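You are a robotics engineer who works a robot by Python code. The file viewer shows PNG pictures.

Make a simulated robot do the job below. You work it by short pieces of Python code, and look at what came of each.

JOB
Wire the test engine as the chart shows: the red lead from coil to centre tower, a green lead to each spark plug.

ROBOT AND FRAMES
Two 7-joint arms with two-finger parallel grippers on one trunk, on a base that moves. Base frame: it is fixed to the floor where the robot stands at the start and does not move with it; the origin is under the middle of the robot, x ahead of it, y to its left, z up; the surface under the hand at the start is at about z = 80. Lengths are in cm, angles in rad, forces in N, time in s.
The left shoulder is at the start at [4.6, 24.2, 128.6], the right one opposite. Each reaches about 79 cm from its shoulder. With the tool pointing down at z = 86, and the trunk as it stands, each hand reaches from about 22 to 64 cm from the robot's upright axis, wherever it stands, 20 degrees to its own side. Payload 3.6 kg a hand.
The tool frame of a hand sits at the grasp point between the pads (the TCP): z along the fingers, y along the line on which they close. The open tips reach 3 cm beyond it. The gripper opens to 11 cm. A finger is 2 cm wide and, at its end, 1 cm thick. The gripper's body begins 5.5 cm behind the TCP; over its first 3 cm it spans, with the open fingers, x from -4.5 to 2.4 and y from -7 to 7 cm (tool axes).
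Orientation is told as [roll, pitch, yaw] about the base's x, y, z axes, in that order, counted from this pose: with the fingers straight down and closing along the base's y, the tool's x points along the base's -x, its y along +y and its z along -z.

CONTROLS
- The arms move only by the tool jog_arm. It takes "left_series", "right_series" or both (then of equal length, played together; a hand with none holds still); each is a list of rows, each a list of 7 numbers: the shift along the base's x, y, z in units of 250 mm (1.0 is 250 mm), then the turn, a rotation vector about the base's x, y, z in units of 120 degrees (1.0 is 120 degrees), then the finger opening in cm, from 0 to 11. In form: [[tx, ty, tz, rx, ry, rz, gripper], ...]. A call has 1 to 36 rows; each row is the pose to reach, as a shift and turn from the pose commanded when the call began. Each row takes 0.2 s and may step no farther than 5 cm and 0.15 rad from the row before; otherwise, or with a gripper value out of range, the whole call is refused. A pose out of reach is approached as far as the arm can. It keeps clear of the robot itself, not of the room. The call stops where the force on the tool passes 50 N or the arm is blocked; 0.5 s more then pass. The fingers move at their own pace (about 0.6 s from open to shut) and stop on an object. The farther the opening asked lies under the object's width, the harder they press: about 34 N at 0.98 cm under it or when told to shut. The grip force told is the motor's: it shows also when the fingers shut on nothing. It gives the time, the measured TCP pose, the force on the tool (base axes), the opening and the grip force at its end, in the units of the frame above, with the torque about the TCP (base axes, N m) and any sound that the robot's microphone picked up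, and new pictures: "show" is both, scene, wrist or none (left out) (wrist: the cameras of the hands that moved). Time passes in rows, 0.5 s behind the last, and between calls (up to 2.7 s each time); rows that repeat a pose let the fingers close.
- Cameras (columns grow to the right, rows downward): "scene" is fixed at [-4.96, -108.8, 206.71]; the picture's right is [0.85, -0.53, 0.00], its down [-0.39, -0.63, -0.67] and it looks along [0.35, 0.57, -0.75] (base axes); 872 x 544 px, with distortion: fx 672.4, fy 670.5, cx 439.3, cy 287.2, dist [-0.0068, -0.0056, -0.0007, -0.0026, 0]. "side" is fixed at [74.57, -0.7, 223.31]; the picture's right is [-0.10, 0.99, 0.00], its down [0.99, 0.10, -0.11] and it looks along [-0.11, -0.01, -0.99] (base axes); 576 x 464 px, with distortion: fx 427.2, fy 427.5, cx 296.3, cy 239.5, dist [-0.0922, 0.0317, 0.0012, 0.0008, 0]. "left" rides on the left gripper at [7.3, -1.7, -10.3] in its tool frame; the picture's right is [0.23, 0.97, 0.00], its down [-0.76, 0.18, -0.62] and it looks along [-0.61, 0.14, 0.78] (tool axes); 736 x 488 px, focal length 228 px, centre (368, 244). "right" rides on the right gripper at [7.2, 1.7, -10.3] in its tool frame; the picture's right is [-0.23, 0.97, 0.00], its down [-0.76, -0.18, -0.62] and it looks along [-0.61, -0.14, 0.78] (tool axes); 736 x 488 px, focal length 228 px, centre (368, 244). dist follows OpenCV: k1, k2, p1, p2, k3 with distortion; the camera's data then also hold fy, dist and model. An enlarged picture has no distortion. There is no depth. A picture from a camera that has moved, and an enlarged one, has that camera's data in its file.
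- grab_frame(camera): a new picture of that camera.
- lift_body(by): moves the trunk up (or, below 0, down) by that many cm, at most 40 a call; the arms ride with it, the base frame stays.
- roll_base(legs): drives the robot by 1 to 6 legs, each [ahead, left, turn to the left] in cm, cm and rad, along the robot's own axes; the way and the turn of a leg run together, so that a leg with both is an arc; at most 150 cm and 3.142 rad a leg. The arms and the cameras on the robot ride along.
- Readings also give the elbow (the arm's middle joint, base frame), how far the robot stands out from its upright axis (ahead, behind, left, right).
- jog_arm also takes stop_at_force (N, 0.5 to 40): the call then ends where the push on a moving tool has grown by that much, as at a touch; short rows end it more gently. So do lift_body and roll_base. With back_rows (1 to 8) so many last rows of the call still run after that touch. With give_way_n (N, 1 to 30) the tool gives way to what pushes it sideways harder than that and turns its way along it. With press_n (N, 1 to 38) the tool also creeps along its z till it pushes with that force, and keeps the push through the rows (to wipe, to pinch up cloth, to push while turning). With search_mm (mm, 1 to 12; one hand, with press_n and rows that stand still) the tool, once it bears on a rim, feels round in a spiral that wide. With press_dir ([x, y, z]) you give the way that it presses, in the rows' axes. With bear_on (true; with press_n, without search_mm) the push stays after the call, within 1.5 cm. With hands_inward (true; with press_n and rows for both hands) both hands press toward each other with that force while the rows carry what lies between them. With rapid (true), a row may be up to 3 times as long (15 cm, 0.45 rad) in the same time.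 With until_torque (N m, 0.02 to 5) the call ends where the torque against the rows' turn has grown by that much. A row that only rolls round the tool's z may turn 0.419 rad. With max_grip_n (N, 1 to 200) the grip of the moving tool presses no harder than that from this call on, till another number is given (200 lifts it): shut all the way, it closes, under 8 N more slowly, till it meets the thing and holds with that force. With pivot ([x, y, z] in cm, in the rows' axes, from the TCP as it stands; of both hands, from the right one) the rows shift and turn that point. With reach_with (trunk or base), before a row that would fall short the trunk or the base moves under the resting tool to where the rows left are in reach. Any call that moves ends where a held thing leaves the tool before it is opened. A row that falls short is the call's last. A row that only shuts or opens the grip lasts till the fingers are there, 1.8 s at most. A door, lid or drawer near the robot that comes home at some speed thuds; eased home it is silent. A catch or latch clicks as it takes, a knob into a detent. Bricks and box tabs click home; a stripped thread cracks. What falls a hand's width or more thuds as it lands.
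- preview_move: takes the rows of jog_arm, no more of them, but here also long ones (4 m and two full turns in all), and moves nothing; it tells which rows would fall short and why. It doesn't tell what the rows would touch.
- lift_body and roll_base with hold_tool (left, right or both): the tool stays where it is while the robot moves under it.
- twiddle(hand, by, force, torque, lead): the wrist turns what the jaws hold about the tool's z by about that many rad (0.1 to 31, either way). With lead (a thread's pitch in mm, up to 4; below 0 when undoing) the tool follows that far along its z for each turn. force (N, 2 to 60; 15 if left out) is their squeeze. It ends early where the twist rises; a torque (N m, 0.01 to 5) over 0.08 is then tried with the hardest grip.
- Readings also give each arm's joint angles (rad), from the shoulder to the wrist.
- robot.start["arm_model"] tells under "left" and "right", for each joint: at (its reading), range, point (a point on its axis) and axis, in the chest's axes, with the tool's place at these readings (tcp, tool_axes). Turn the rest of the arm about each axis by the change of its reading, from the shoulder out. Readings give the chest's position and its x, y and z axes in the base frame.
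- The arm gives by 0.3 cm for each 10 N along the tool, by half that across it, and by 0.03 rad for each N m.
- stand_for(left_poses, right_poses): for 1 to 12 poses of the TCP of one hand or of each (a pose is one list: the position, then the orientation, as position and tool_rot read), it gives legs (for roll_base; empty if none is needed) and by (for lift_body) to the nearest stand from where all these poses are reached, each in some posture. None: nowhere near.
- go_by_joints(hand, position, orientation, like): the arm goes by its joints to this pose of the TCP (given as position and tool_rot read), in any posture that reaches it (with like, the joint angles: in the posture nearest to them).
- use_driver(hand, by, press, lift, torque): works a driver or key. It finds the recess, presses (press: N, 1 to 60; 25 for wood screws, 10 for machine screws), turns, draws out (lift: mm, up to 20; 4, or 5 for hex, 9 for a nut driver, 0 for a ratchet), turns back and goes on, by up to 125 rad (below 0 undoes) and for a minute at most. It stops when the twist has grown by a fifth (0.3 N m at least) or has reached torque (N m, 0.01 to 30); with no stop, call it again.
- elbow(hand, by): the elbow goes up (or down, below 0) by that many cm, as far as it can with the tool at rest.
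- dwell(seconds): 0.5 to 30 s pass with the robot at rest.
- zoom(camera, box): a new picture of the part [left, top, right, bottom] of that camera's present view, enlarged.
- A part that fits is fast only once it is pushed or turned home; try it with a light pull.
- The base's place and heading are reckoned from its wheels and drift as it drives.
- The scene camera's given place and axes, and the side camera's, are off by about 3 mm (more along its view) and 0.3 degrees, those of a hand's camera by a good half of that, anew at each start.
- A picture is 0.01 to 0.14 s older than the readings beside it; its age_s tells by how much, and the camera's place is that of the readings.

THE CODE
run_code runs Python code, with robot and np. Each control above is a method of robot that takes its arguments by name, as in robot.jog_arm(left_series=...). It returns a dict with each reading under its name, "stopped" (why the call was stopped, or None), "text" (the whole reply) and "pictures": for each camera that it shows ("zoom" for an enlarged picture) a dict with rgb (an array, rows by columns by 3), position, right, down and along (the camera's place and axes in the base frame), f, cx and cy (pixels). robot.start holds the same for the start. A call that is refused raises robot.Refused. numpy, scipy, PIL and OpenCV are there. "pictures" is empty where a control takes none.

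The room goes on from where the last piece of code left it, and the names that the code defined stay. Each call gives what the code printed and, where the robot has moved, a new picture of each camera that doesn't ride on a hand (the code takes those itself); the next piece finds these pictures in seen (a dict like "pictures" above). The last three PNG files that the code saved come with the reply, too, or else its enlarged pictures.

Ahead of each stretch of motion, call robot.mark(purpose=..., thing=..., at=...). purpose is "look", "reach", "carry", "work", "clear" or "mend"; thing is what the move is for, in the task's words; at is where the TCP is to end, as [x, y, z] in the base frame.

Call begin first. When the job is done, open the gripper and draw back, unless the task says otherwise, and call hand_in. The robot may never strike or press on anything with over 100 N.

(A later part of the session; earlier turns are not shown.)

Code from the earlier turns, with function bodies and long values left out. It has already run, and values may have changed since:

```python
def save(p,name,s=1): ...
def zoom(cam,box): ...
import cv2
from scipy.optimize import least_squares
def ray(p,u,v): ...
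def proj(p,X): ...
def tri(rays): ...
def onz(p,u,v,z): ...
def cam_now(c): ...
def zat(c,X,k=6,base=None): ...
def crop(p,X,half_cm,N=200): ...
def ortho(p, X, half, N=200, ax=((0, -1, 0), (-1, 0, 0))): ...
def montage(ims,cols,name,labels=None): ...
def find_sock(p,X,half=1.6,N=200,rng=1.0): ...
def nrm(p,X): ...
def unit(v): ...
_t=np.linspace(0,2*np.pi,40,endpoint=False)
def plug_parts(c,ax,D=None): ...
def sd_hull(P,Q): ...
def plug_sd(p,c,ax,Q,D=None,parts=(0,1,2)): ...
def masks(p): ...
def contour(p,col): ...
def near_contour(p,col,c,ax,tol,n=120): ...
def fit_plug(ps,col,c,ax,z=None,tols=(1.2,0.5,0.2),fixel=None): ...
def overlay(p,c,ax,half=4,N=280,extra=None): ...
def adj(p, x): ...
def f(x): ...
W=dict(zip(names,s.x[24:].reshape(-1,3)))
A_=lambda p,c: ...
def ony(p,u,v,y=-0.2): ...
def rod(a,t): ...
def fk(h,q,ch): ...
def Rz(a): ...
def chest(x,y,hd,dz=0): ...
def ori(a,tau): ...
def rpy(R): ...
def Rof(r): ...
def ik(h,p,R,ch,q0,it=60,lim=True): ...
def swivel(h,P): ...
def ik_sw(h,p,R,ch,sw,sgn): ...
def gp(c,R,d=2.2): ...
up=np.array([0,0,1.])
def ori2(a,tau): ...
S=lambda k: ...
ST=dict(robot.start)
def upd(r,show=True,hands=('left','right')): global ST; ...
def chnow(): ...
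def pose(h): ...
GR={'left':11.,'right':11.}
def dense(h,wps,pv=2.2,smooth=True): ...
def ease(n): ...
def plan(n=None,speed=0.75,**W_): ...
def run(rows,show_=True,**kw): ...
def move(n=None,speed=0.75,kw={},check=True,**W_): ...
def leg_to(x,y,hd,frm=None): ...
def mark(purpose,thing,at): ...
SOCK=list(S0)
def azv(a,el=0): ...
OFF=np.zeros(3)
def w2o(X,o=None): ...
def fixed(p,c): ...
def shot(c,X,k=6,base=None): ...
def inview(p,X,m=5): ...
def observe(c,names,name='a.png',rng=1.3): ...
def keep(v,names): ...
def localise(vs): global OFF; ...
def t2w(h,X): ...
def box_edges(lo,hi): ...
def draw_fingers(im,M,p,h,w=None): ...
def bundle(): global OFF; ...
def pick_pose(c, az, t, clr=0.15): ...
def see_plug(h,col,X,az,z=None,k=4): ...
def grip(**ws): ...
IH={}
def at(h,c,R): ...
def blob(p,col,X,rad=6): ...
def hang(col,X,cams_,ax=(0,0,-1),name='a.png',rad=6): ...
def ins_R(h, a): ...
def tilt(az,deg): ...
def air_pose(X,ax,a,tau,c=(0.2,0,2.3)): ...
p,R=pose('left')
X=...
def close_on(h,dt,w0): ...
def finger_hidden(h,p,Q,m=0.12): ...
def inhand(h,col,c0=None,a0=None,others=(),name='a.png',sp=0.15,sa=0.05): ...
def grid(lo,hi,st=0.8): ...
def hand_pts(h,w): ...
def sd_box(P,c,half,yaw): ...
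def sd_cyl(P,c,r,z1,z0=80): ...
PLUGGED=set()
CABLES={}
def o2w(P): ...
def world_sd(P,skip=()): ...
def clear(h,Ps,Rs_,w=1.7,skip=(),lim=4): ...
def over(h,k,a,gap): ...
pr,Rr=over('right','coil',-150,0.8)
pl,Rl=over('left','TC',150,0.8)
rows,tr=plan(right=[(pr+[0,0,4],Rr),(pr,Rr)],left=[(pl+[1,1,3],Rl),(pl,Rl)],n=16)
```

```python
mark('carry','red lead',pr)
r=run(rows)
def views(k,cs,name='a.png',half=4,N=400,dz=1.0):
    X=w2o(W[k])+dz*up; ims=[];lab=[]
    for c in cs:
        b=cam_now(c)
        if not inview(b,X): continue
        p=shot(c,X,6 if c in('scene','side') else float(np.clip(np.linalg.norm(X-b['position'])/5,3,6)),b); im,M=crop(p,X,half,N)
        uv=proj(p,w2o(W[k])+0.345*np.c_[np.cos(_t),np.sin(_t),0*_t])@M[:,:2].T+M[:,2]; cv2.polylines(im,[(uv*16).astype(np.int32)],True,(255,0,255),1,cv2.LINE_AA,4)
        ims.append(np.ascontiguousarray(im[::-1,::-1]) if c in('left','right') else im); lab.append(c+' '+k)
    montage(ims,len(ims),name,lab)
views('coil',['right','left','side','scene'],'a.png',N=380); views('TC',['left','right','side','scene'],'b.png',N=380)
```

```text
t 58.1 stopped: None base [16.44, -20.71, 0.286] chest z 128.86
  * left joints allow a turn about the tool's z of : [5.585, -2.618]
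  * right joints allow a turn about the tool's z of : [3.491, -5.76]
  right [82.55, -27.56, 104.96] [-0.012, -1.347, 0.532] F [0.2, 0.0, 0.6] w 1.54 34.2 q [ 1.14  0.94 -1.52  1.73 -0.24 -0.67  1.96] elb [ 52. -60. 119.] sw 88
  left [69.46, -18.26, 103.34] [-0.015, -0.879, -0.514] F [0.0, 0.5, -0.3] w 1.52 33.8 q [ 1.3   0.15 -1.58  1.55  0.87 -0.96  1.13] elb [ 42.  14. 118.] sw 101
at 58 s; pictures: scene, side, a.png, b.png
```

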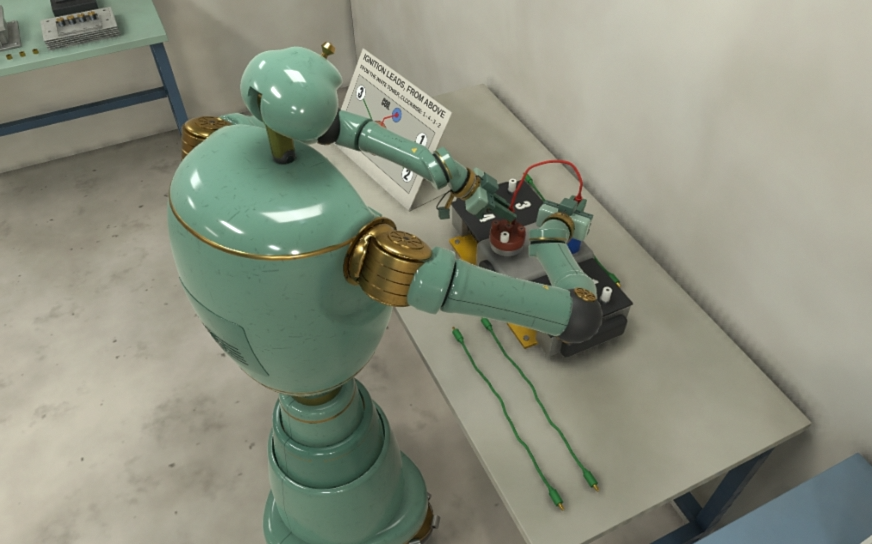

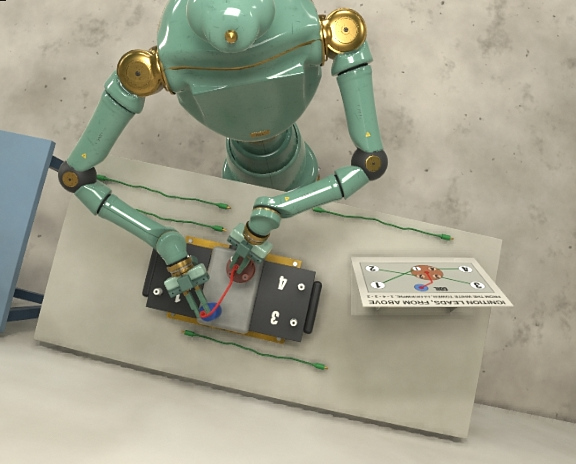

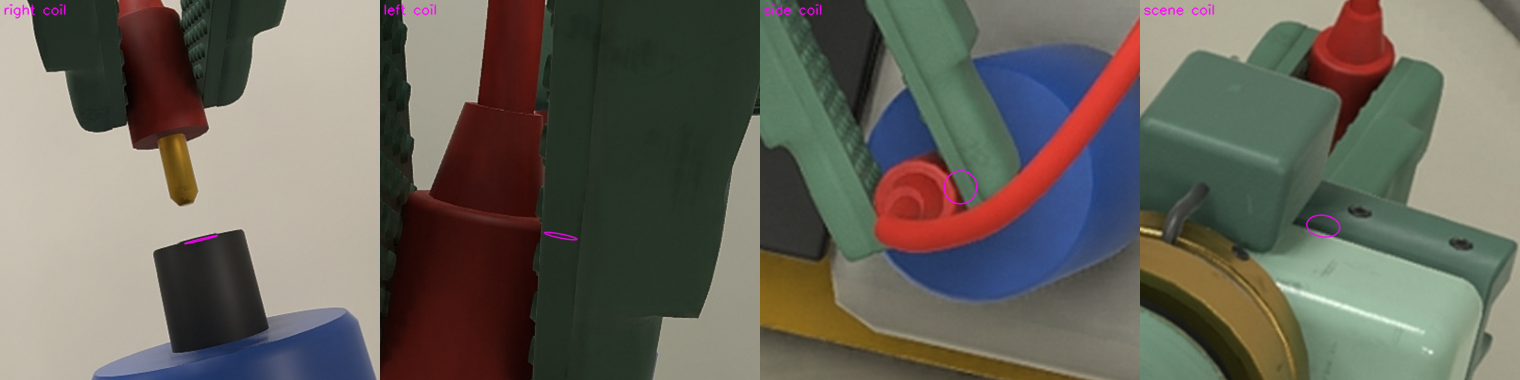

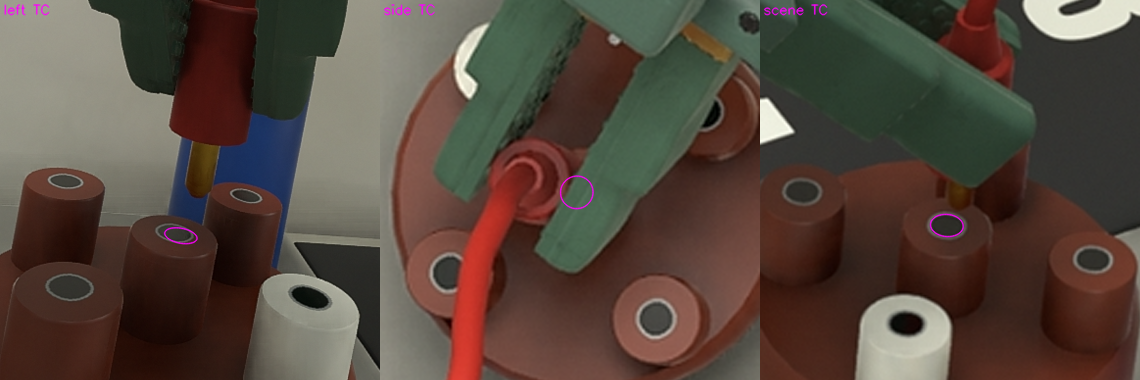

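```python
def occluded(h,p,Q,m=0.1):
    tp,tR=pose(h); cy=(tR.T@(p['position']-tp))[1]; z=(tp-p['position'])@p['along']; bad=np.zeros(len(Q),bool); w=0.72
    s=1 if cy>0 else -1
    boxes=[([-1,s*w,0],[1,s*(w+1.1),3]),([-1,s*w,-5],[1,s*(w+1.6),0])]
    if z>40: boxes+=[([-2.4,-6.1,-10.5],[2.4,6.1,-5.5]),([-4.5,-1.8,-10.5],[-2.4,1.8,-7]),([-1,-s*w,0],[1,-s*(w+0.05),3])][:2 if abs(cy)/z>0.25 else 3]
    for lo,hi in boxes: bad|=sd_hull(nrm(p,t2w(h,grid(lo,hi,99))),Q)*z<m
    return bad
def rob(r,s): return np.sign(r)*np.sqrt(2*s*s*(np.sqrt(1+r*r/(s*s))-1))
def align(h,k,col,socks=(),others=('side','scene'),name='a.png',sp=0.15,sa=0.04):
    p,R=pose(h); c0,a0=IH[h]; b=cam_now(h)
    ps=[shot(h,p+R@(c0+0.8*a0),4,b)]+[shot(c,p+R@c0,6) for c in others]
    so=[]
    for kk in socks:
        X=w2o(W[kk])
        if not inview(b,X): continue
        z=shot(h,X,5,b); Y,sc=find_sock(z,X,half=1.6,rng=0.9); print(kk,(Y-X)[:2],round(sc,1),end='; ')
        if sc>6: so.append((z,X,nrm(z,Y)))
    th0=np.arctan2(a0[0],a0[2]); x=np.r_[c0,th0,np.arcsin(a0[1]),0,0,0]
    def pl_(x): return x[:3],np.array([np.sin(x[3])*np.cos(x[4]),np.sin(x[4]),np.cos(x[3])*np.cos(x[4])])
    Qa=[]
    for i,z in enumerate(ps):
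        Q=contour(z,col); zz=(p-z['position'])@z['along']; Q=Q[np.linalg.norm(Q-nrm(z,p+R@c0),axis=1)*zz<5]
        if len(Q): Q=Q[~(finger_hidden(h,z,Q) if i==0 else occluded(h,z,Q))]
        Qa.append(Q[np.random.RandomState(0).permutation(len(Q))])
    for tol in (0.35,0.15,0.07):
        c,a=pl_(x)
        Qs=[Q[np.abs(plug_sd(z,p+R@c+(x[5:] if i else 0),R@a,Q))<tol][:150] if len(Q) else Q for i,(z,Q) in enumerate(zip(ps,Qa))]
        def f(x):
            c,a=pl_(x); r=np.concatenate([plug_sd(z,p+R@c+(x[5:] if i else 0),R@a,Q)/(0.1 if i==0 else 0.15) for i,(z,Q) in enumerate(zip(ps,Qs)) if len(Q)])
            r2=np.array([(nrm(z,X-x[5:])-q)*((X-z['position'])@z['along'])/(0.001*np.linalg.norm(X-z['position'])) for z,X,q in so]).ravel()
            return np.r_[rob(r,0.2),rob(r2,2),(x[:3]-c0)/sp,(x[3]-th0)/sa,x[4]/0.03,x[5:]/0.15]
        s=least_squares(f,x,max_nfev=40); x=s.x
    IH[h]=pl_(x); c,a=IH[h]; tip=p+x[5:]+R@(c+2.83*a); d=tip-w2o(W[k])
    print('\n',h,'in hand',c,round(np.degrees(x[3]),1),round(np.degrees(x[4]),1),'delta',x[5:],[len(Q) for Q in Qs],'| tip-socket',d,'axis',R@a)
    ims=[overlay(z,p+R@c+(x[5:] if i else 0),R@a,3.8,380) for i,z in enumerate(ps)]; ims[0]=np.ascontiguousarray(ims[0][::-1,::-1])
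    montage(ims,len(ps),name); return d,R@a
dr,ar=align('right','coil','r',['P3'],name='a.png')
dl,al=align('left','TC','r',['TC','T1','T2','T3','T4','P1','P2'],name='b.png')
```

```text
right in hand [-0.003  0.066  2.612] 75.3 -0.5 delta [ 0.098  0.02  -0.204] [150, 38, 68] | tip-socket [0.271 0.24  0.541] axis [ 0.033  0.006 -0.999]
TC [0.12  0.104] 6.6; T1 [0.136 0.104] 17.3; T2 [0.12  0.104] 14.0; T3 [0.12  0.104] 11.6; T4 [0.12  0.104] 7.1; P1 [0.136 0.104] 11.9; P2 [0.152 0.12 ] 7.3; 
 left in hand [0.3   0.328 2.562] 49.4 -0.2 delta [-0.152 -0.093  0.014] [150, 0, 90] | tip-socket [ 0.01  -0.356  0.834] axis [ 0.008 -0.02  -1.   ]
at 58 s; pictures: a.png, b.png
```

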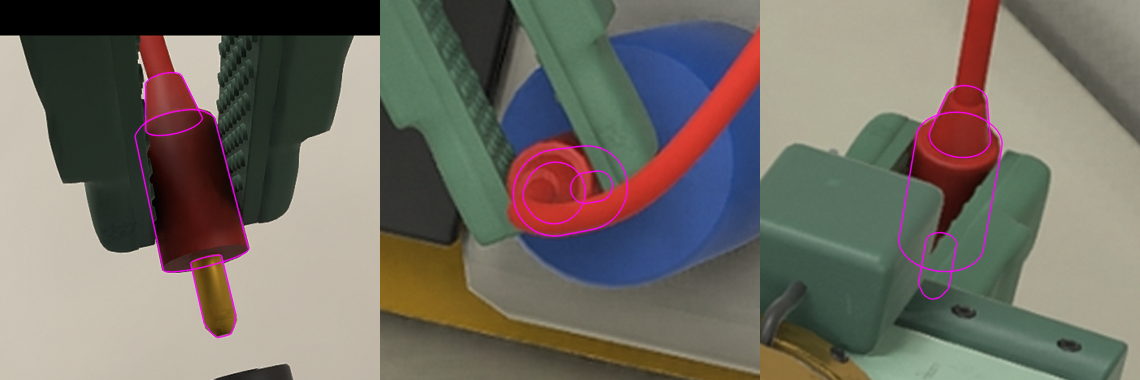

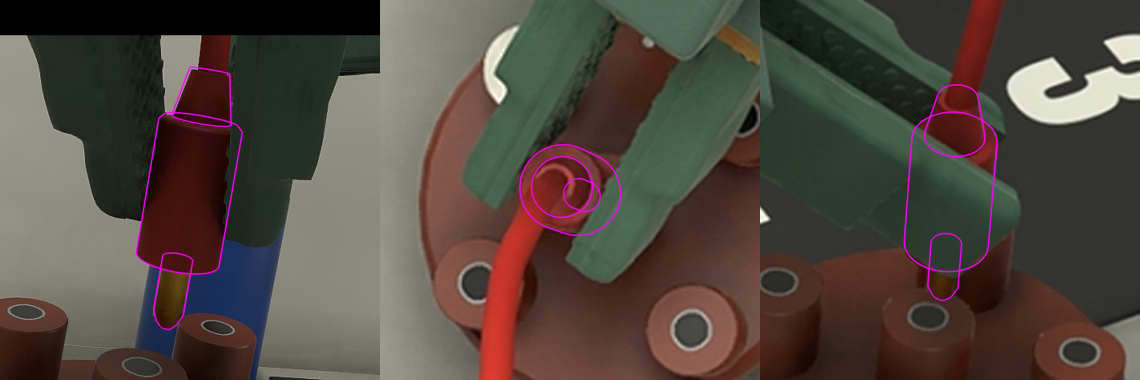

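```python
for h in ('left','right'):
    b=cam_now(h); p,R=pose(h); print(h,R.T@(b['position']-p),R.T@b['along'],R.T@b['right'])
def topview(k,ztop,cs=('side','scene'),N=400,half=1.6):
    ims=[]
    for c in cs:
        X=np.r_[w2o(W[k])[:2],ztop]; p=shot(c,X,6); im=ortho(p,X,half,N)[0]
        im=np.clip(im.astype(float)*1.3,0,255).astype(np.uint8)
        for r_ in (0.6,0.843): 
            for t in _t: cv2.circle(im,(int(N/2+np.cos(t)*r_*N/2/half),int(N/2+np.sin(t)*r_*N/2/half)),1,(255,255,0),-1)
        cv2.drawMarker(im,(N//2,N//2),(255,255,0),0,10); ims.append(im)
    return ims
def sideview(h,k,N=400,half=2.6):
    p,R=pose(h); X=w2o(W[k])+1.0*up; z=shot(h,X,3.5); e=unit(np.cross(X-z['position'],up)); im=ortho(z,X,half,N,(e,-up))[0]
    s=N/2/half; im=np.clip(im.astype(float)*1.3,0,255).astype(np.uint8)
    for u in (-0.9,-0.3,0.3,0.9):
        for v in range(0,N,8): cv2.circle(im,(int(N/2+u*s),v),0,(255,255,0),-1)
    print('picture right',e); return im
ims=topview('coil',W['coil'][2]+0.7+4.25)+[sideview('right','coil')]+topview('TC',W['TC'][2]+0.83+4.25)+[sideview('left','TC')]
montage(ims,3,'a.png')
```

```text
left [  7.187  -1.482 -10.411] [-0.607  0.141  0.782] [0.228 0.974 0.001]
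right [  7.202   1.763 -10.488] [-0.607 -0.14   0.782] [-0.227  0.974 -0.001]
picture right [ 0.394 -0.919  0.   ]
picture right [-0.383 -0.924  0.   ]
at 58 s; pictures: a.png
```

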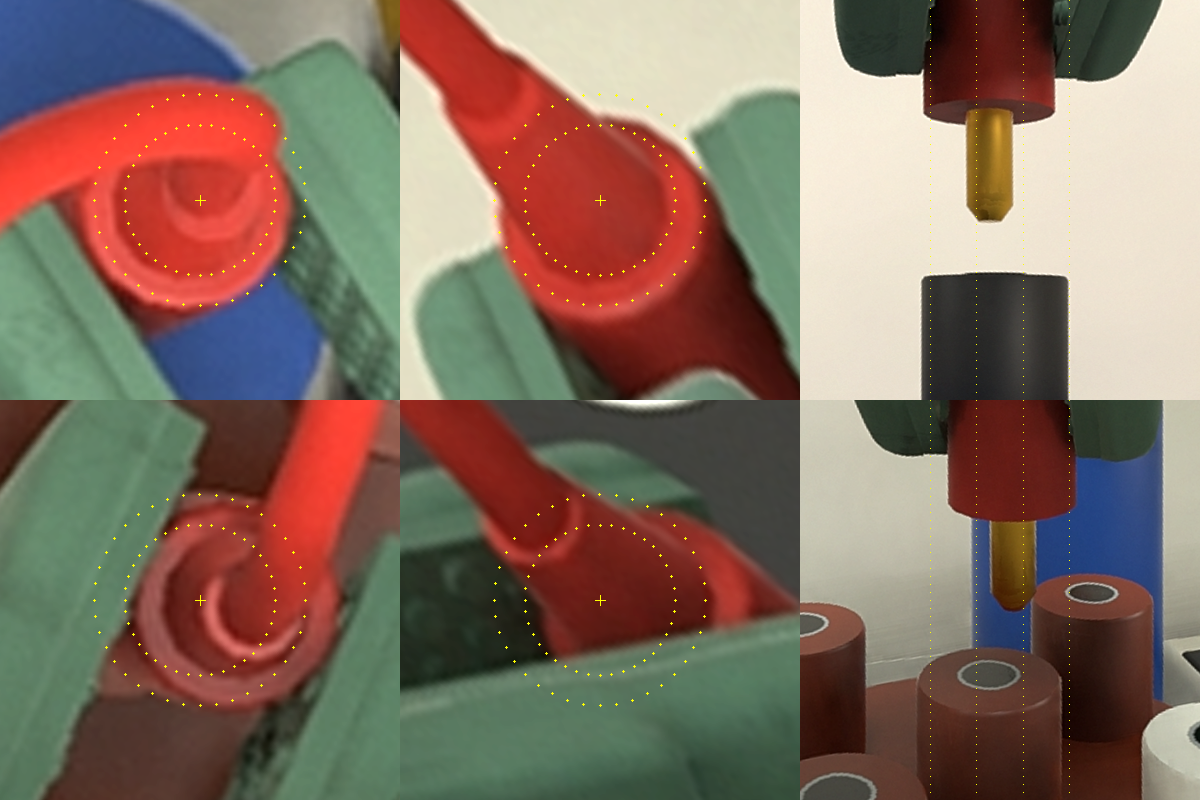

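```python
CAMT={'left':np.array([7.25,-1.7,-10.33]),'right':np.array([7.25,1.7,-10.33])}; _pc={}
def pose(h):
    key=(h,ST['clock'],tuple(ST[h+'_position']))
    if key not in _pc:
        R=Rof(ST[h+'_tool_rot']); _pc[key]=(np.array(cam_now(h)['position'])-R@CAMT[h],R)
    return _pc[key][0].copy(),_pc[key][1].copy()
for h in ('left','right'):
    p,R=pose(h); IH[h]=(IH[h][0]+R.T@(np.array(ST[h+'_position'])-p),IH[h][1]); print(IH[h])
def rel(h,steps,**kw):
    return run({h+'_series':[[*(np.array(s[:3])/25),0,0,0,GR[h] if len(s)<4 else s[3]] for s in steps]},**kw)
mark('work','red lead',pose('right')[0]+[0,-0.1,-2.1])
r=rel('right',[(0,-0.08,-0.15),(0,-0.09,-0.5),(0,-0.09,-0.85),(0,-0.09,-1.2),(0,-0.09,-1.5),(0,-0.09,-1.75),(0,-0.09,-1.95),(0,-0.09,-2.1),(0,-0.09,-2.2)],stop_at_force=12)
montage([sideview('right','coil',600,3.2)],1,'a.png')
```

```text
(array([0.363, 0.109, 2.643]), array([ 0.759, -0.004,  0.651]))
(array([0.045, 0.004, 2.77 ]), array([ 0.967, -0.008,  0.253]))
t 60.1 stopped: stopped in row 7 (right hand): the force on the tool changed by as much as was asked; the commanded pose now lies on the row's line, as far along as the tool got base [16.44, -20.71, 0.286] chest z 128.64
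  * right joints allow a turn about the tool's z of : [3.491, -5.76]
  * stopped in row 7 (right hand) : the force on the tool changed by as much as was asked; the commanded pose now lies on the row's line, as far along as the tool got
  right [82.54, -27.74, 104.02] [-0.008, -1.356, 0.528] F [-0.1, 0.9, 0.2] w 1.54 34.6 q [ 1.12  0.94 -1.53  1.7  -0.3  -0.66  2.01] elb [ 52. -60. 118.] sw 88
picture right [ 0.411 -0.911  0.   ]
at 61 s; pictures: scene, side, a.png
```

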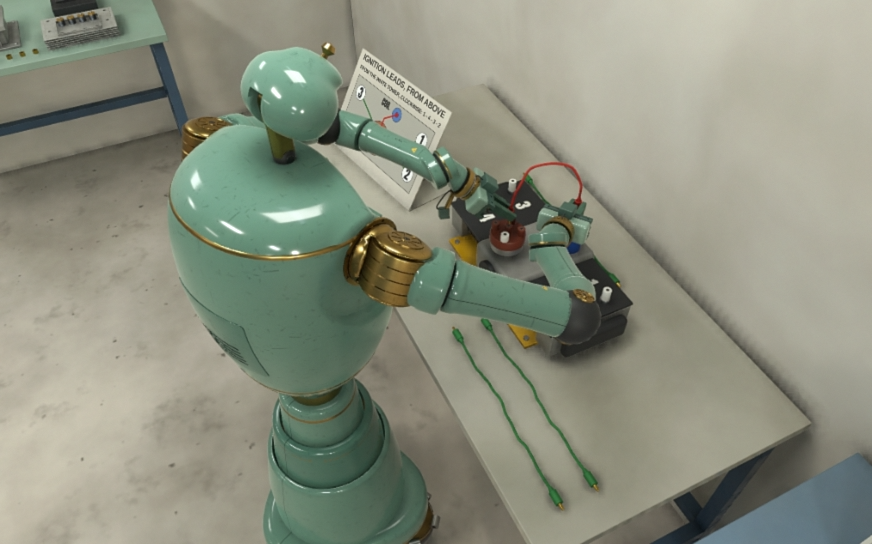

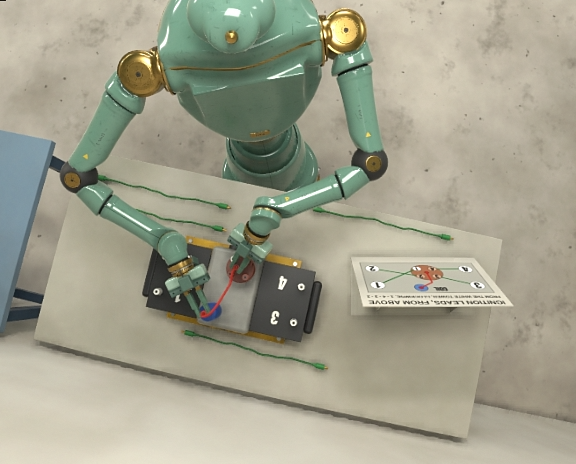

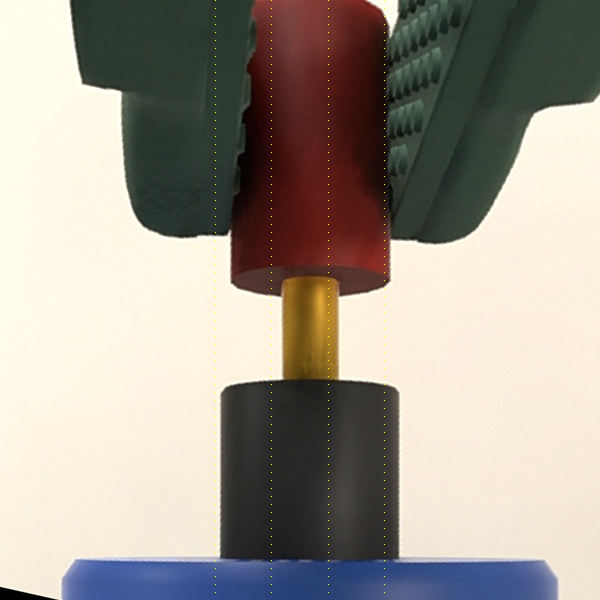

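```python
r=rel('right',[(0,0,0)]*8,press_n=24,press_dir=[0,0,-1])
print(r['text'][-600:])
montage([sideview('right','coil',500,3.2)]+topview('coil',W['coil'][2]+2.85,N=500),3,'a.png')
```

```text
t 62.3 stopped: None base [16.44, -20.71, 0.286] chest z 128.82
  * left_mean force : [-0.03, 0.14, -0.09]
  * right_mean force : [2.07, 1.89, 12.38]
  * right joints allow a turn about the tool's z of : [3.491, -5.934]
  * heard : snap
  right [82.46, -27.75, 102.89] [-0.006, -1.383, 0.527] F [2.6, 0.9, 22.6] w 1.54 34.2 q [ 1.05  0.92 -1.48  1.66 -0.41 -0.65  2.07] elb [ 52. -59. 117.] sw 89
.527]
right_force: [2.6, 0.9, 22.6]
right_mean force: [2.07, 1.89, 12.38]
right_torque: [0.28, -0.38, -0.01]
right_grip_width: 1.54
right_gripper_force: 34.2
right_joint angles: [1.054, 0.915, -1.48, 1.66, -0.414, -0.653, 2.068]
right_elbow: [51.76, -59.29, 117.1]
right joints allow a turn about the tool's z of: [3.491, -5.934]
trunk travel left (down, up): [-40.1, 36.2]
robot x, y, heading: [16.44, -20.71, 0.286]
stands out: [64.6, 28.5, 31.6, 53.9]
chest position: [19.01, -19.73, 128.82]
chest axes: [[0.9568, 0.2821, -0.0709], [-0.2828, 0.9592, -0.0007], [0.0678, 0.0208, 0.9975]]
heard: snap
picture right [ 0.404 -0.915  0.   ]
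at 63 s; pictures: scene, side, a.png
```

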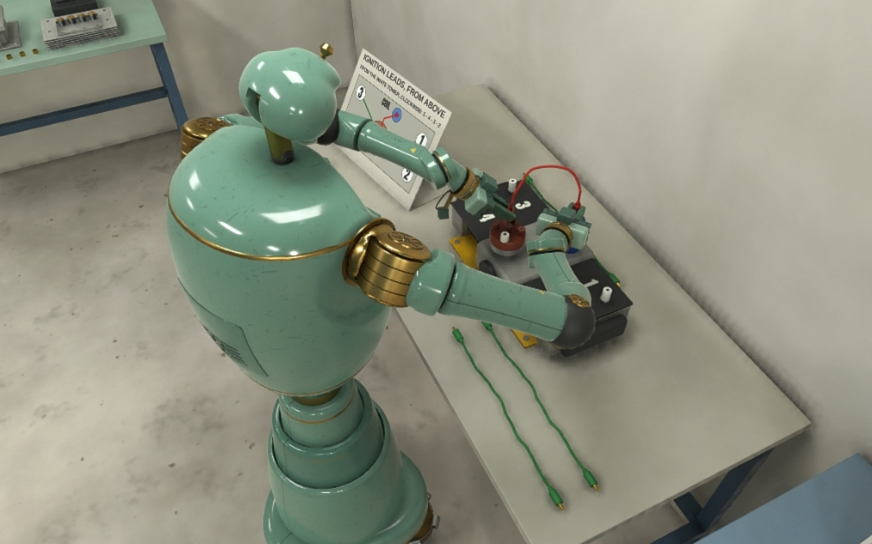

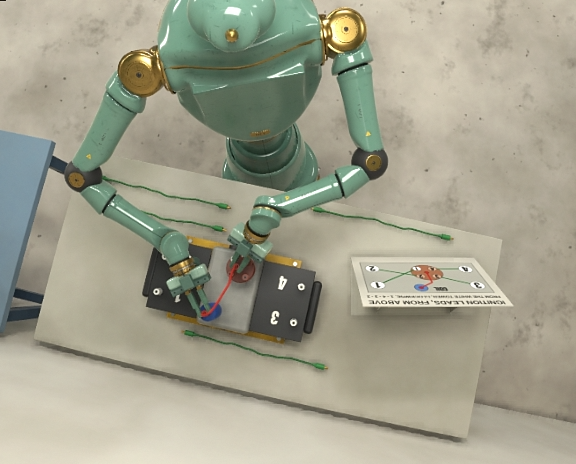

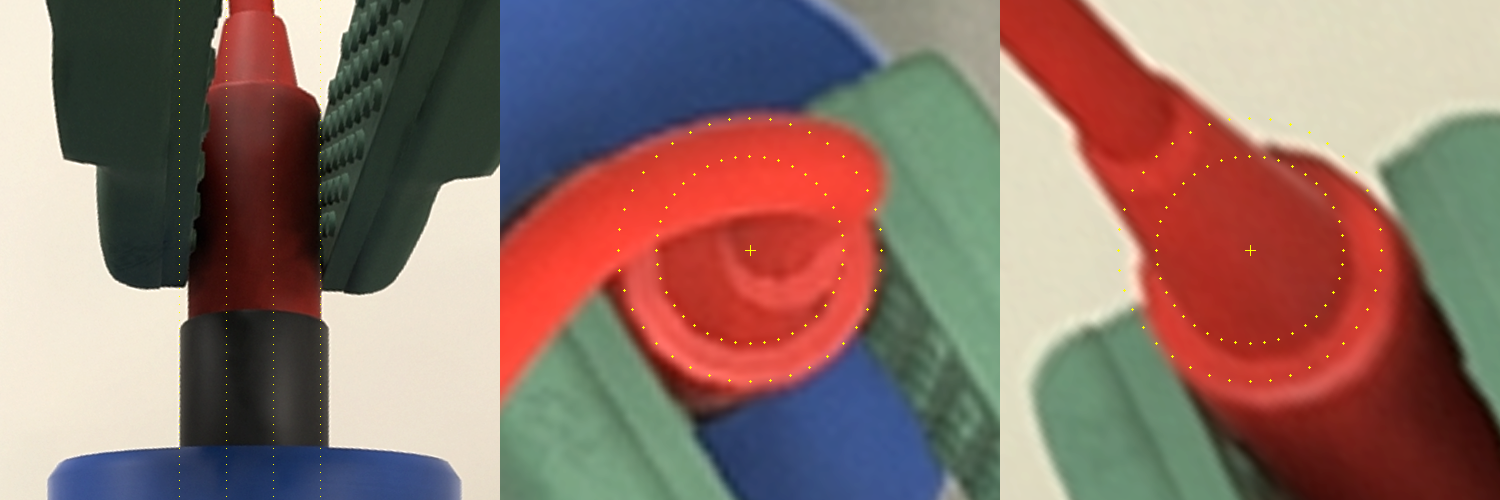

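```python
r=rel('right',[(0,0,0)]*5,press_n=3.5,press_dir=[0,0,1])
montage([sideview('right','coil',400,3.2)]+topview('TC',W['TC'][2]+0.83+4.15)+[sideview('left','TC')],4,'a.png')
```

```text
t 63.9 stopped: None base [16.45, -20.71, 0.286] chest z 128.6
  * left_mean force : [-0.03, 0.39, 0.2]
  * right_mean force : [2.87, 2.09, 1.97]
  * right joints allow a turn about the tool's z of : [3.491, -5.76]
  right [82.65, -27.67, 103.0] [0.014, -1.347, 0.511] F [4.5, 3.0, -6.9] w 1.54 34.2 q [ 1.09  0.93 -1.5   1.68 -0.32 -0.65  2.  ] elb [ 52. -60. 118.] sw 88
picture right [ 0.398 -0.917  0.   ]
picture right [-0.391 -0.92   0.   ]
at 64 s; pictures: scene, side, a.png
```

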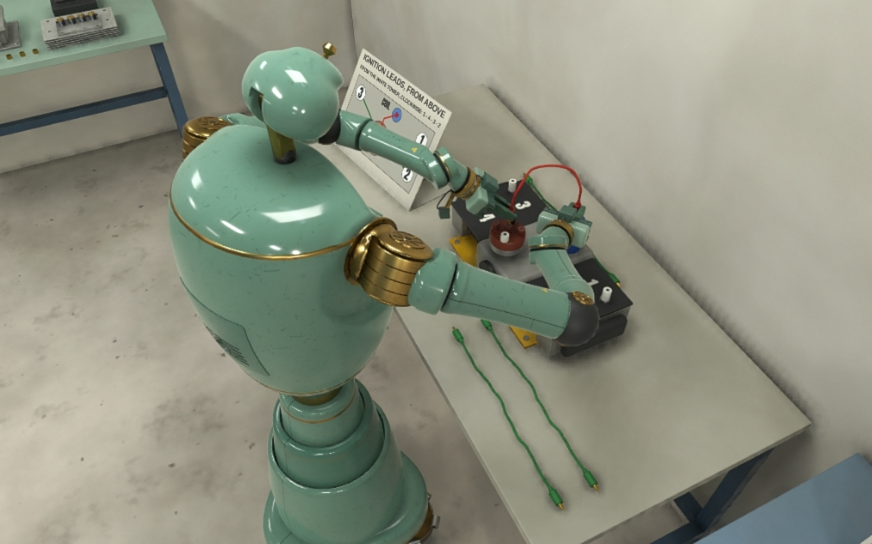

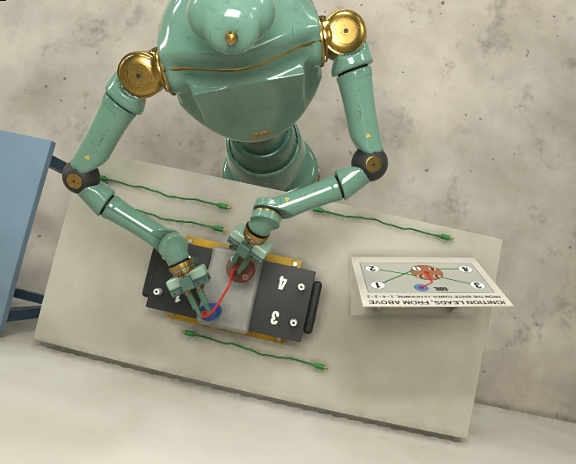

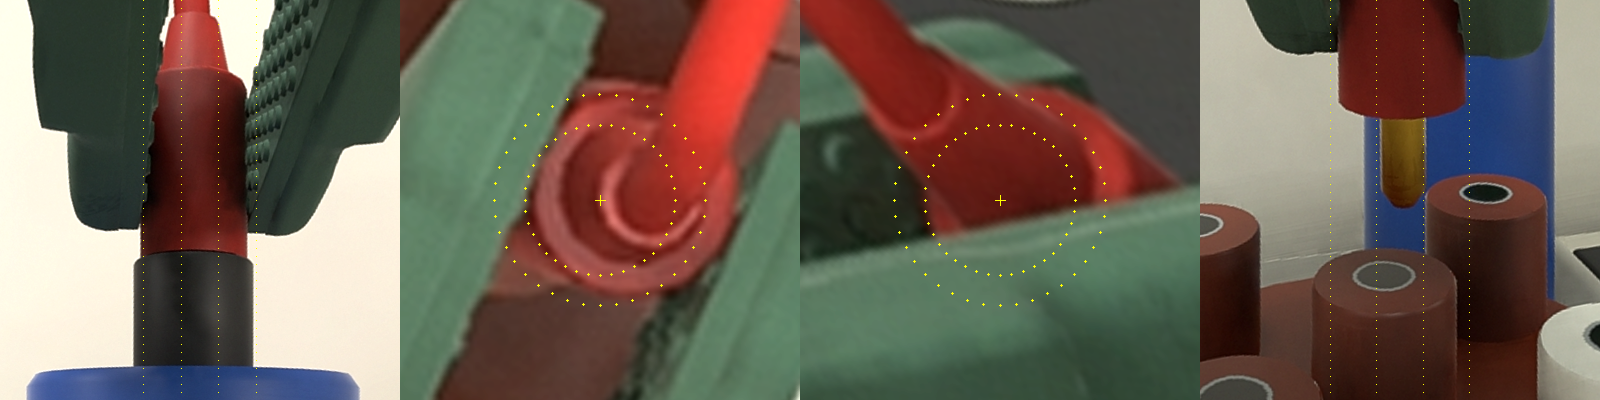

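```python
PLUGGED.add('coil')
p,R=pose('right'); pl,Rl=pose('left')
pe=np.array([70,-42,120.]); Re=ori(-175,15)
mark('clear','red lead',pe)
r=grip(right=2.8)
p,R=pose('right')
rows,tr=plan(right=[(p-R[:,2]*6+[0,0,0.5],R,3.6),(pe,Re,3.6)],left=[(pl+[-0.1,0.31,-0.3],Rl)],speed=0.7)
print(robot.preview_move(**rows)['text']); clear('right',*tr['right'],w=2.8)
r=run(rows)
dl,al=align('left','TC','r',['TC','T1','T2','T3','T4','P1','P2'],name='b.png')
montage(topview('TC',W['TC'][2]+dl[2]+4.15)+[sideview('left','TC')],3,'a.png')
```

```text
t 64.9 stopped: None base [16.44, -20.71, 0.286] chest z 128.68
  * left_mean force : [0.1, -0.07, -0.1]
  * right_mean force : [0.88, 0.81, -0.76]
  * right joints allow a turn about the tool's z of : [3.491, -5.76]
  right [82.37, -27.6, 103.01] [0.018, -1.346, 0.508] F [0.5, 0.6, 0.2] w 2.76 0.1 q [ 1.09  0.93 -1.5   1.68 -0.32 -0.65  2.  ] elb [ 52. -60. 118.] sw 88
every row is in reach
right clearance [('fing-coil', 0.5), ('fing-coilbody', 2.3)]
t 69.2 stopped: None base [16.44, -20.71, 0.286] chest z 128.64
  * left joints allow a turn about the tool's z of : [5.585, -2.618]
  * right joints allow a turn about the tool's z of : [1.396, -5.061]
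  right [70.09, -42.02, 120.11] [-0.004, -0.265, 0.094] F [0.2, -0.2, -0.1] w 3.64 0.0 q [ 1.93  1.2  -1.58  1.96  2.19 -1.97  1.59] elb [ 49. -65. 132.] sw 94
  left [69.41, -17.77, 102.97] [-0.013, -0.88, -0.514] F [0.1, 0.3, 0.6] w 1.51 33.6 q [ 1.3   0.16 -1.58  1.56  0.86 -0.96  1.13] elb [ 42.  14. 118.] sw 101
TC [0.12 0.04] 6.2; T1 [0.136 0.04 ] 14.8; T2 [0.088 0.056] 14.0; T3 [0.104 0.008] 11.4; T4 [0.136 0.008] 8.2; P1 [0.072 0.184] 13.6; P2 [0.152 0.168] 12.1; 
 left in hand [0.4   0.062 2.648] 49.3 0.4 delta [-0.221  0.015  0.05 ] [150, 0, 88] | tip-socket [0.027 0.008 0.465] axis [ 0.017 -0.011 -1.   ]
picture right [-0.4   -0.917  0.   ]
at 69 s; pictures: scene, side, b.png, a.png
```

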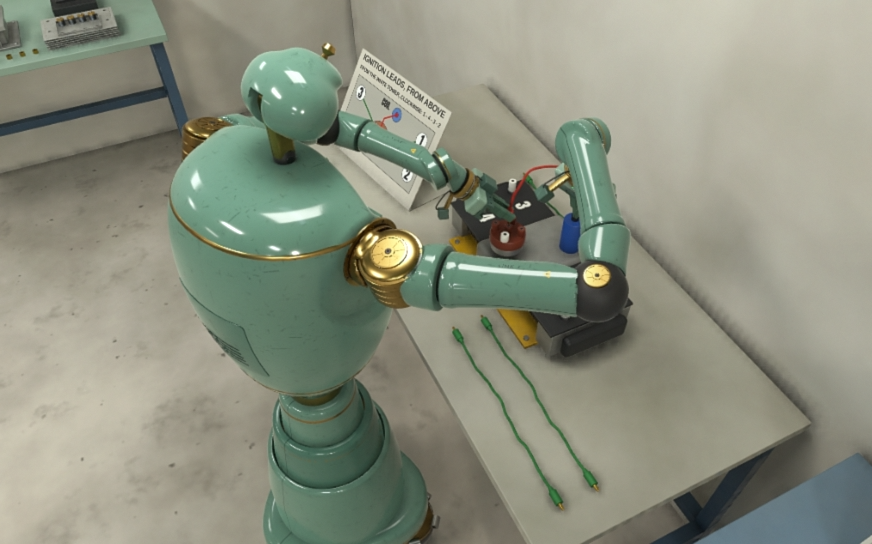

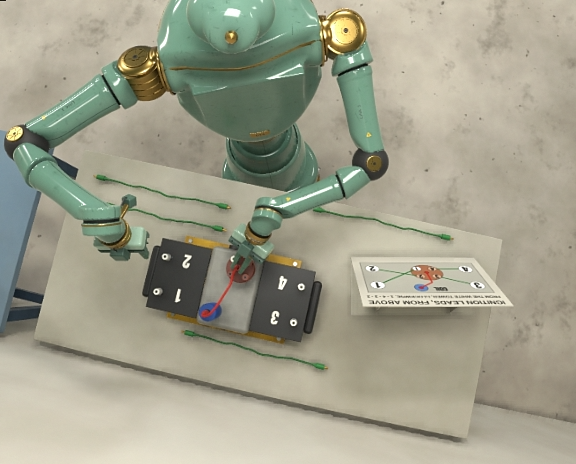

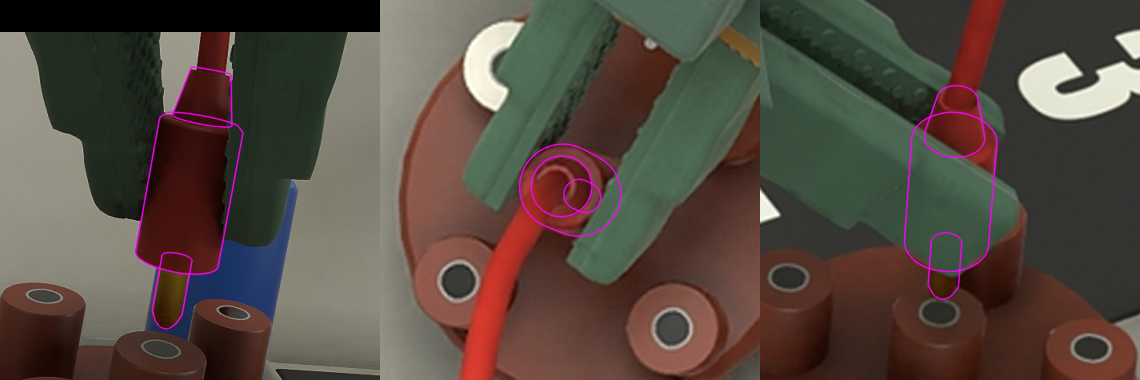

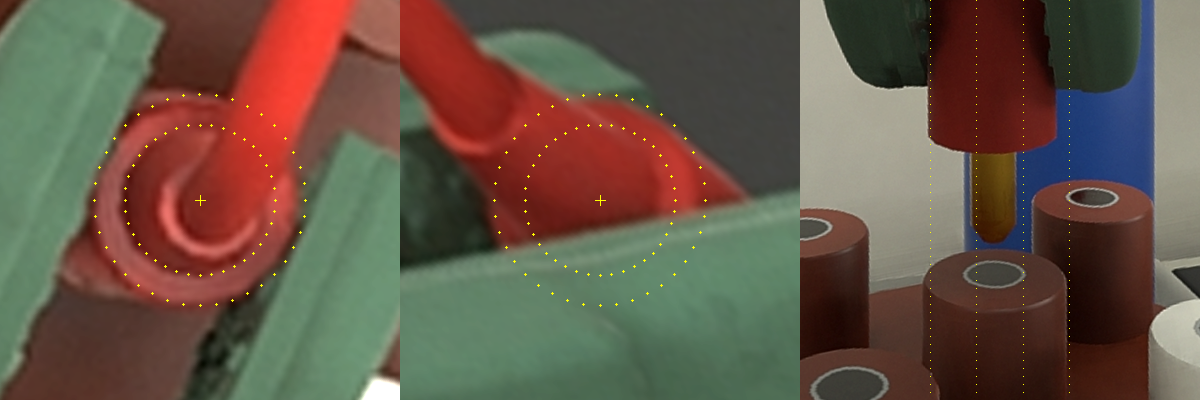

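```python
def press(h,thing,F=22,n=10,d=(0,0)):
    p,R=pose(h); mark('work',thing,p+[d[0],d[1],-1.9])
    z=R[:,2]; ff=np.r_[z[:2],0]*(-z[2])*0.015*F*0.6; d=np.r_[d,0]
    return rel(h,[d+ff*min(1,max(0,(i-2)/4)) for i in range(n)],press_n=F,press_dir=[0,0,-1])
r=press('left','red lead')
montage(topview('TC',W['TC'][2]+2.75)+[sideview('left','TC')],3,'a.png')
```

```text
t 71.3 stopped: None base [16.44, -20.71, 0.286] chest z 128.72
  * left_mean force : [-0.42, 1.59, 20.92]
  * right_mean force : [-0.01, 0.1, -0.06]
  * left joints allow a turn about the tool's z of : [5.585, -2.618]
  * heard : snap
  left [69.4, -17.89, 101.03] [-0.009, -0.896, -0.518] F [0.2, 2.2, 22.0] w 1.51 33.8 q [ 1.25  0.16 -1.58  1.52  0.78 -0.91  1.12] elb [ 41.  14. 117.] sw 102
picture right [-0.403 -0.915  0.   ]
at 71 s; pictures: scene, side, a.png
```

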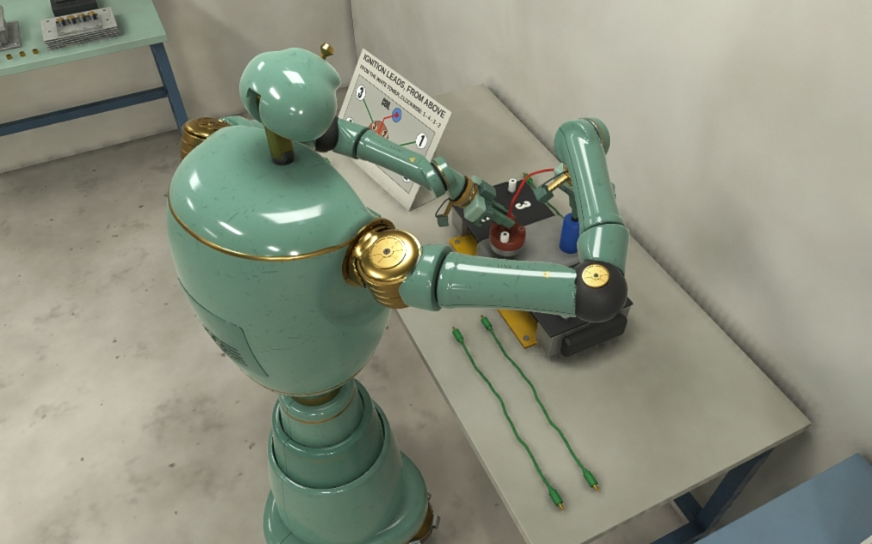

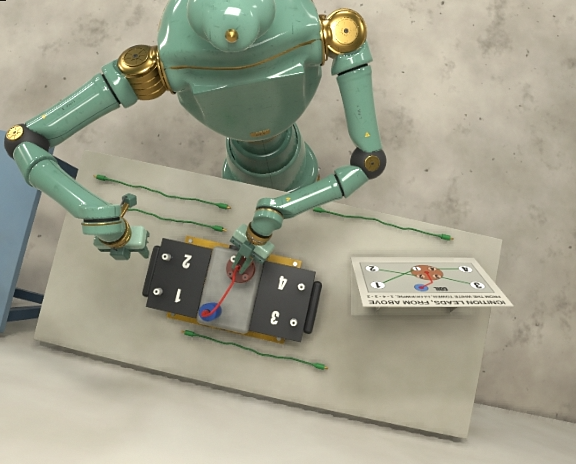

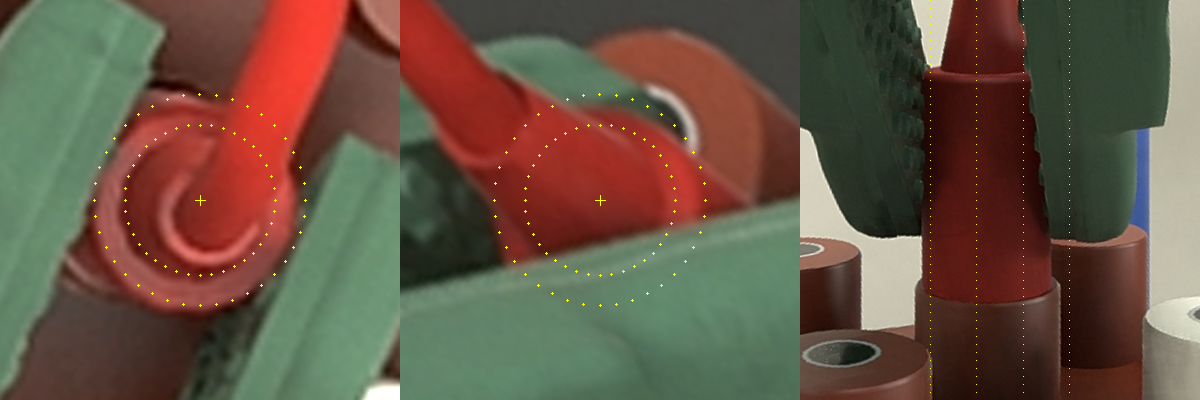

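```python
def pull(h,k,F=2.5):
    z0=ST[h+'_position'][2]
    r=rel(h,[(0,0,0)]*5,press_n=F,press_dir=[0,0,1])
    ok=r[h+'_position'][2]-z0<0.45 and r[h+'_force'][2]<-1.0
    print('holds' if ok else 'CHECK',r[h+'_position'][2]-z0); montage([sideview(h,k)],1,'c.png'); return ok
if pull('left','TC'):
    PLUGGED.add('TC')
    pe=np.array([51,4,121.]); Re=ori(160,45); mark('clear','red lead',pe)
    r=grip(left=2.8); p,R=pose('left')
    r=move(left=[(p-R[:,2]*6,R,4),(pe,Re,5)])
    save(shot('scene',[78,-20,103],4),'a.png'); save(shot('side',[78,-20,103],4),'b.png')
```

```text
t 72.6 stopped: None base [16.44, -20.71, 0.286] chest z 128.72
  * left_mean force : [-1.26, 0.41, 2.06]
  * right_mean force : [0.03, 0.06, 0.17]
  * left joints allow a turn about the tool's z of : [5.585, -2.618]
  left [69.53, -17.77, 101.36] [-0.019, -0.865, -0.508] F [-3.5, 0.0, -2.9] w 1.51 33.9 q [ 1.27  0.15 -1.58  1.52  0.85 -0.94  1.1 ] elb [ 41.  14. 117.] sw 101
holds 0.3299999999999983
picture right [-0.402 -0.915  0.   ]
t 73.7 stopped: None base [16.45, -20.71, 0.286] chest z 128.73
  * left_mean force : [-0.24, 0.0, -1.51]
  * right_mean force : [0.3, 0.1, 0.0]
  * left joints allow a turn about the tool's z of : [5.585, -2.618]
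  left [69.51, -17.79, 101.4] [-0.021, -0.862, -0.509] F [-0.1, 0.5, -0.2] w 2.83 0.1 q [ 1.27  0.15 -1.58  1.52  0.86 -0.94  1.1 ] elb [ 42.  14. 117.] sw 101
t 76.7 stopped: None base [16.44, -20.71, 0.286] chest z 128.65
  * left joints allow a turn about the tool's z of : [4.189, -1.571]
  left [51.15, 3.74, 120.96] [-0.002, -0.805, -0.35] F [0.1, -0.5, -0.2] w 4.94 0.0 q [ 1.68  1.05 -1.36  2.48  1.56 -1.37  1.29] elb [ 24.  34. 130.] sw 95
at 77 s; pictures: scene, side, c.png, a.png, b.png
```

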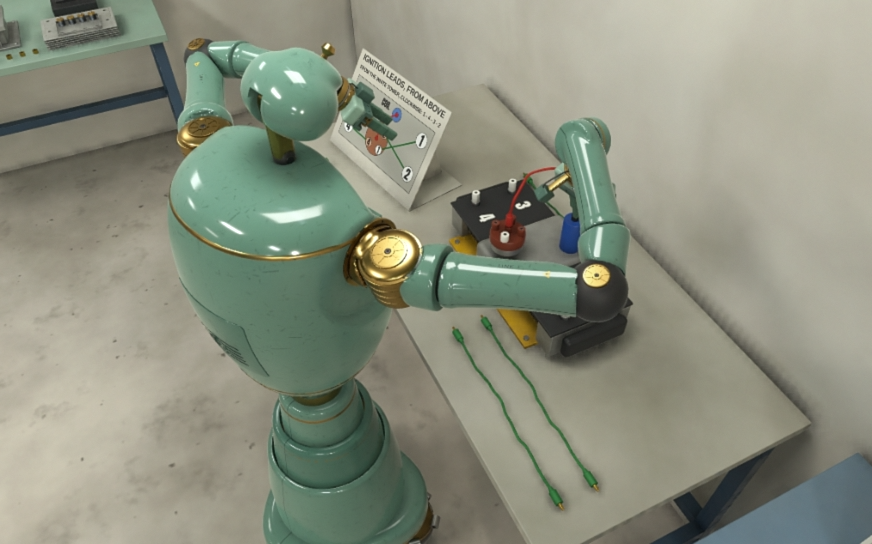

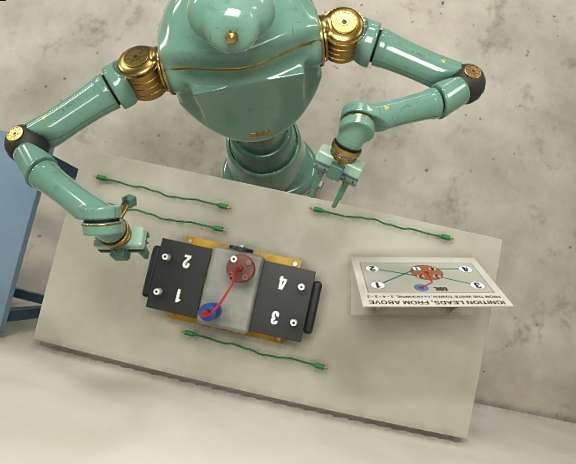

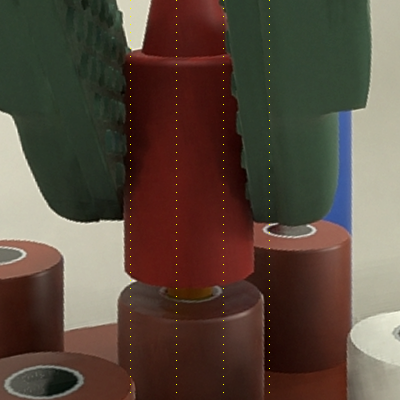

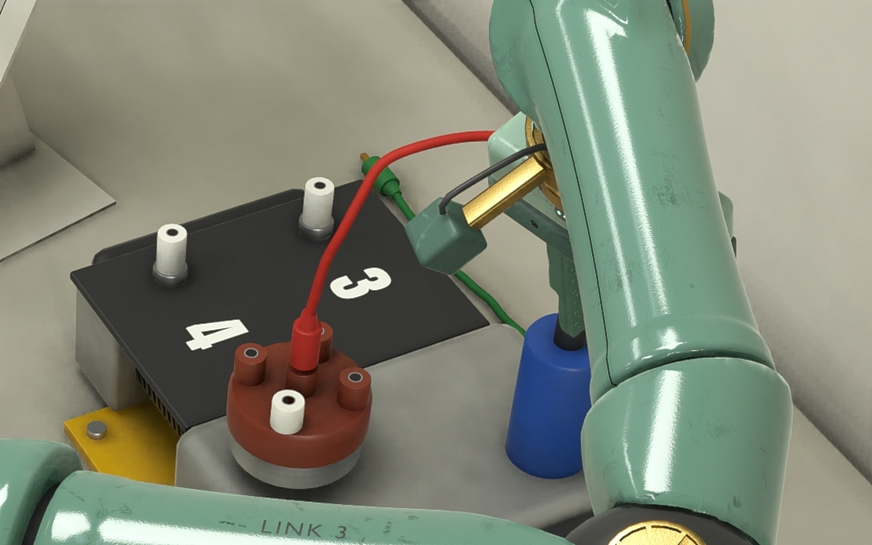

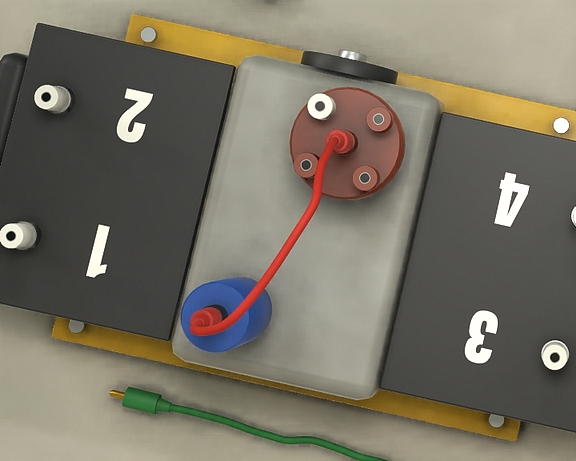

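```python
def elev(c,k,N=500,half=2.6,dz=1.0):
    X=w2o(W[k])+dz*up; z=shot(c,X,6); e=unit(np.cross(X-z['position'],up)); im=ortho(z,X,half,N,(e,-up))[0]
    return np.clip(im.astype(float)*1.3,0,255).astype(np.uint8)
def seat(k,col,cs,N=400):
    X=w2o(W[k])+1.415*up; ims=[]
    for c in cs:
        z=shot(c,X,6); im=overlay(z,X,-up,3,N); ims+=[im,crop(z,X,3,N)[0]]
    return ims
montage(seat('TC','r',['scene','left'])+seat('coil','r',['left','right']),4,'a.png')
```

```text
at 77 s; pictures: a.png
```

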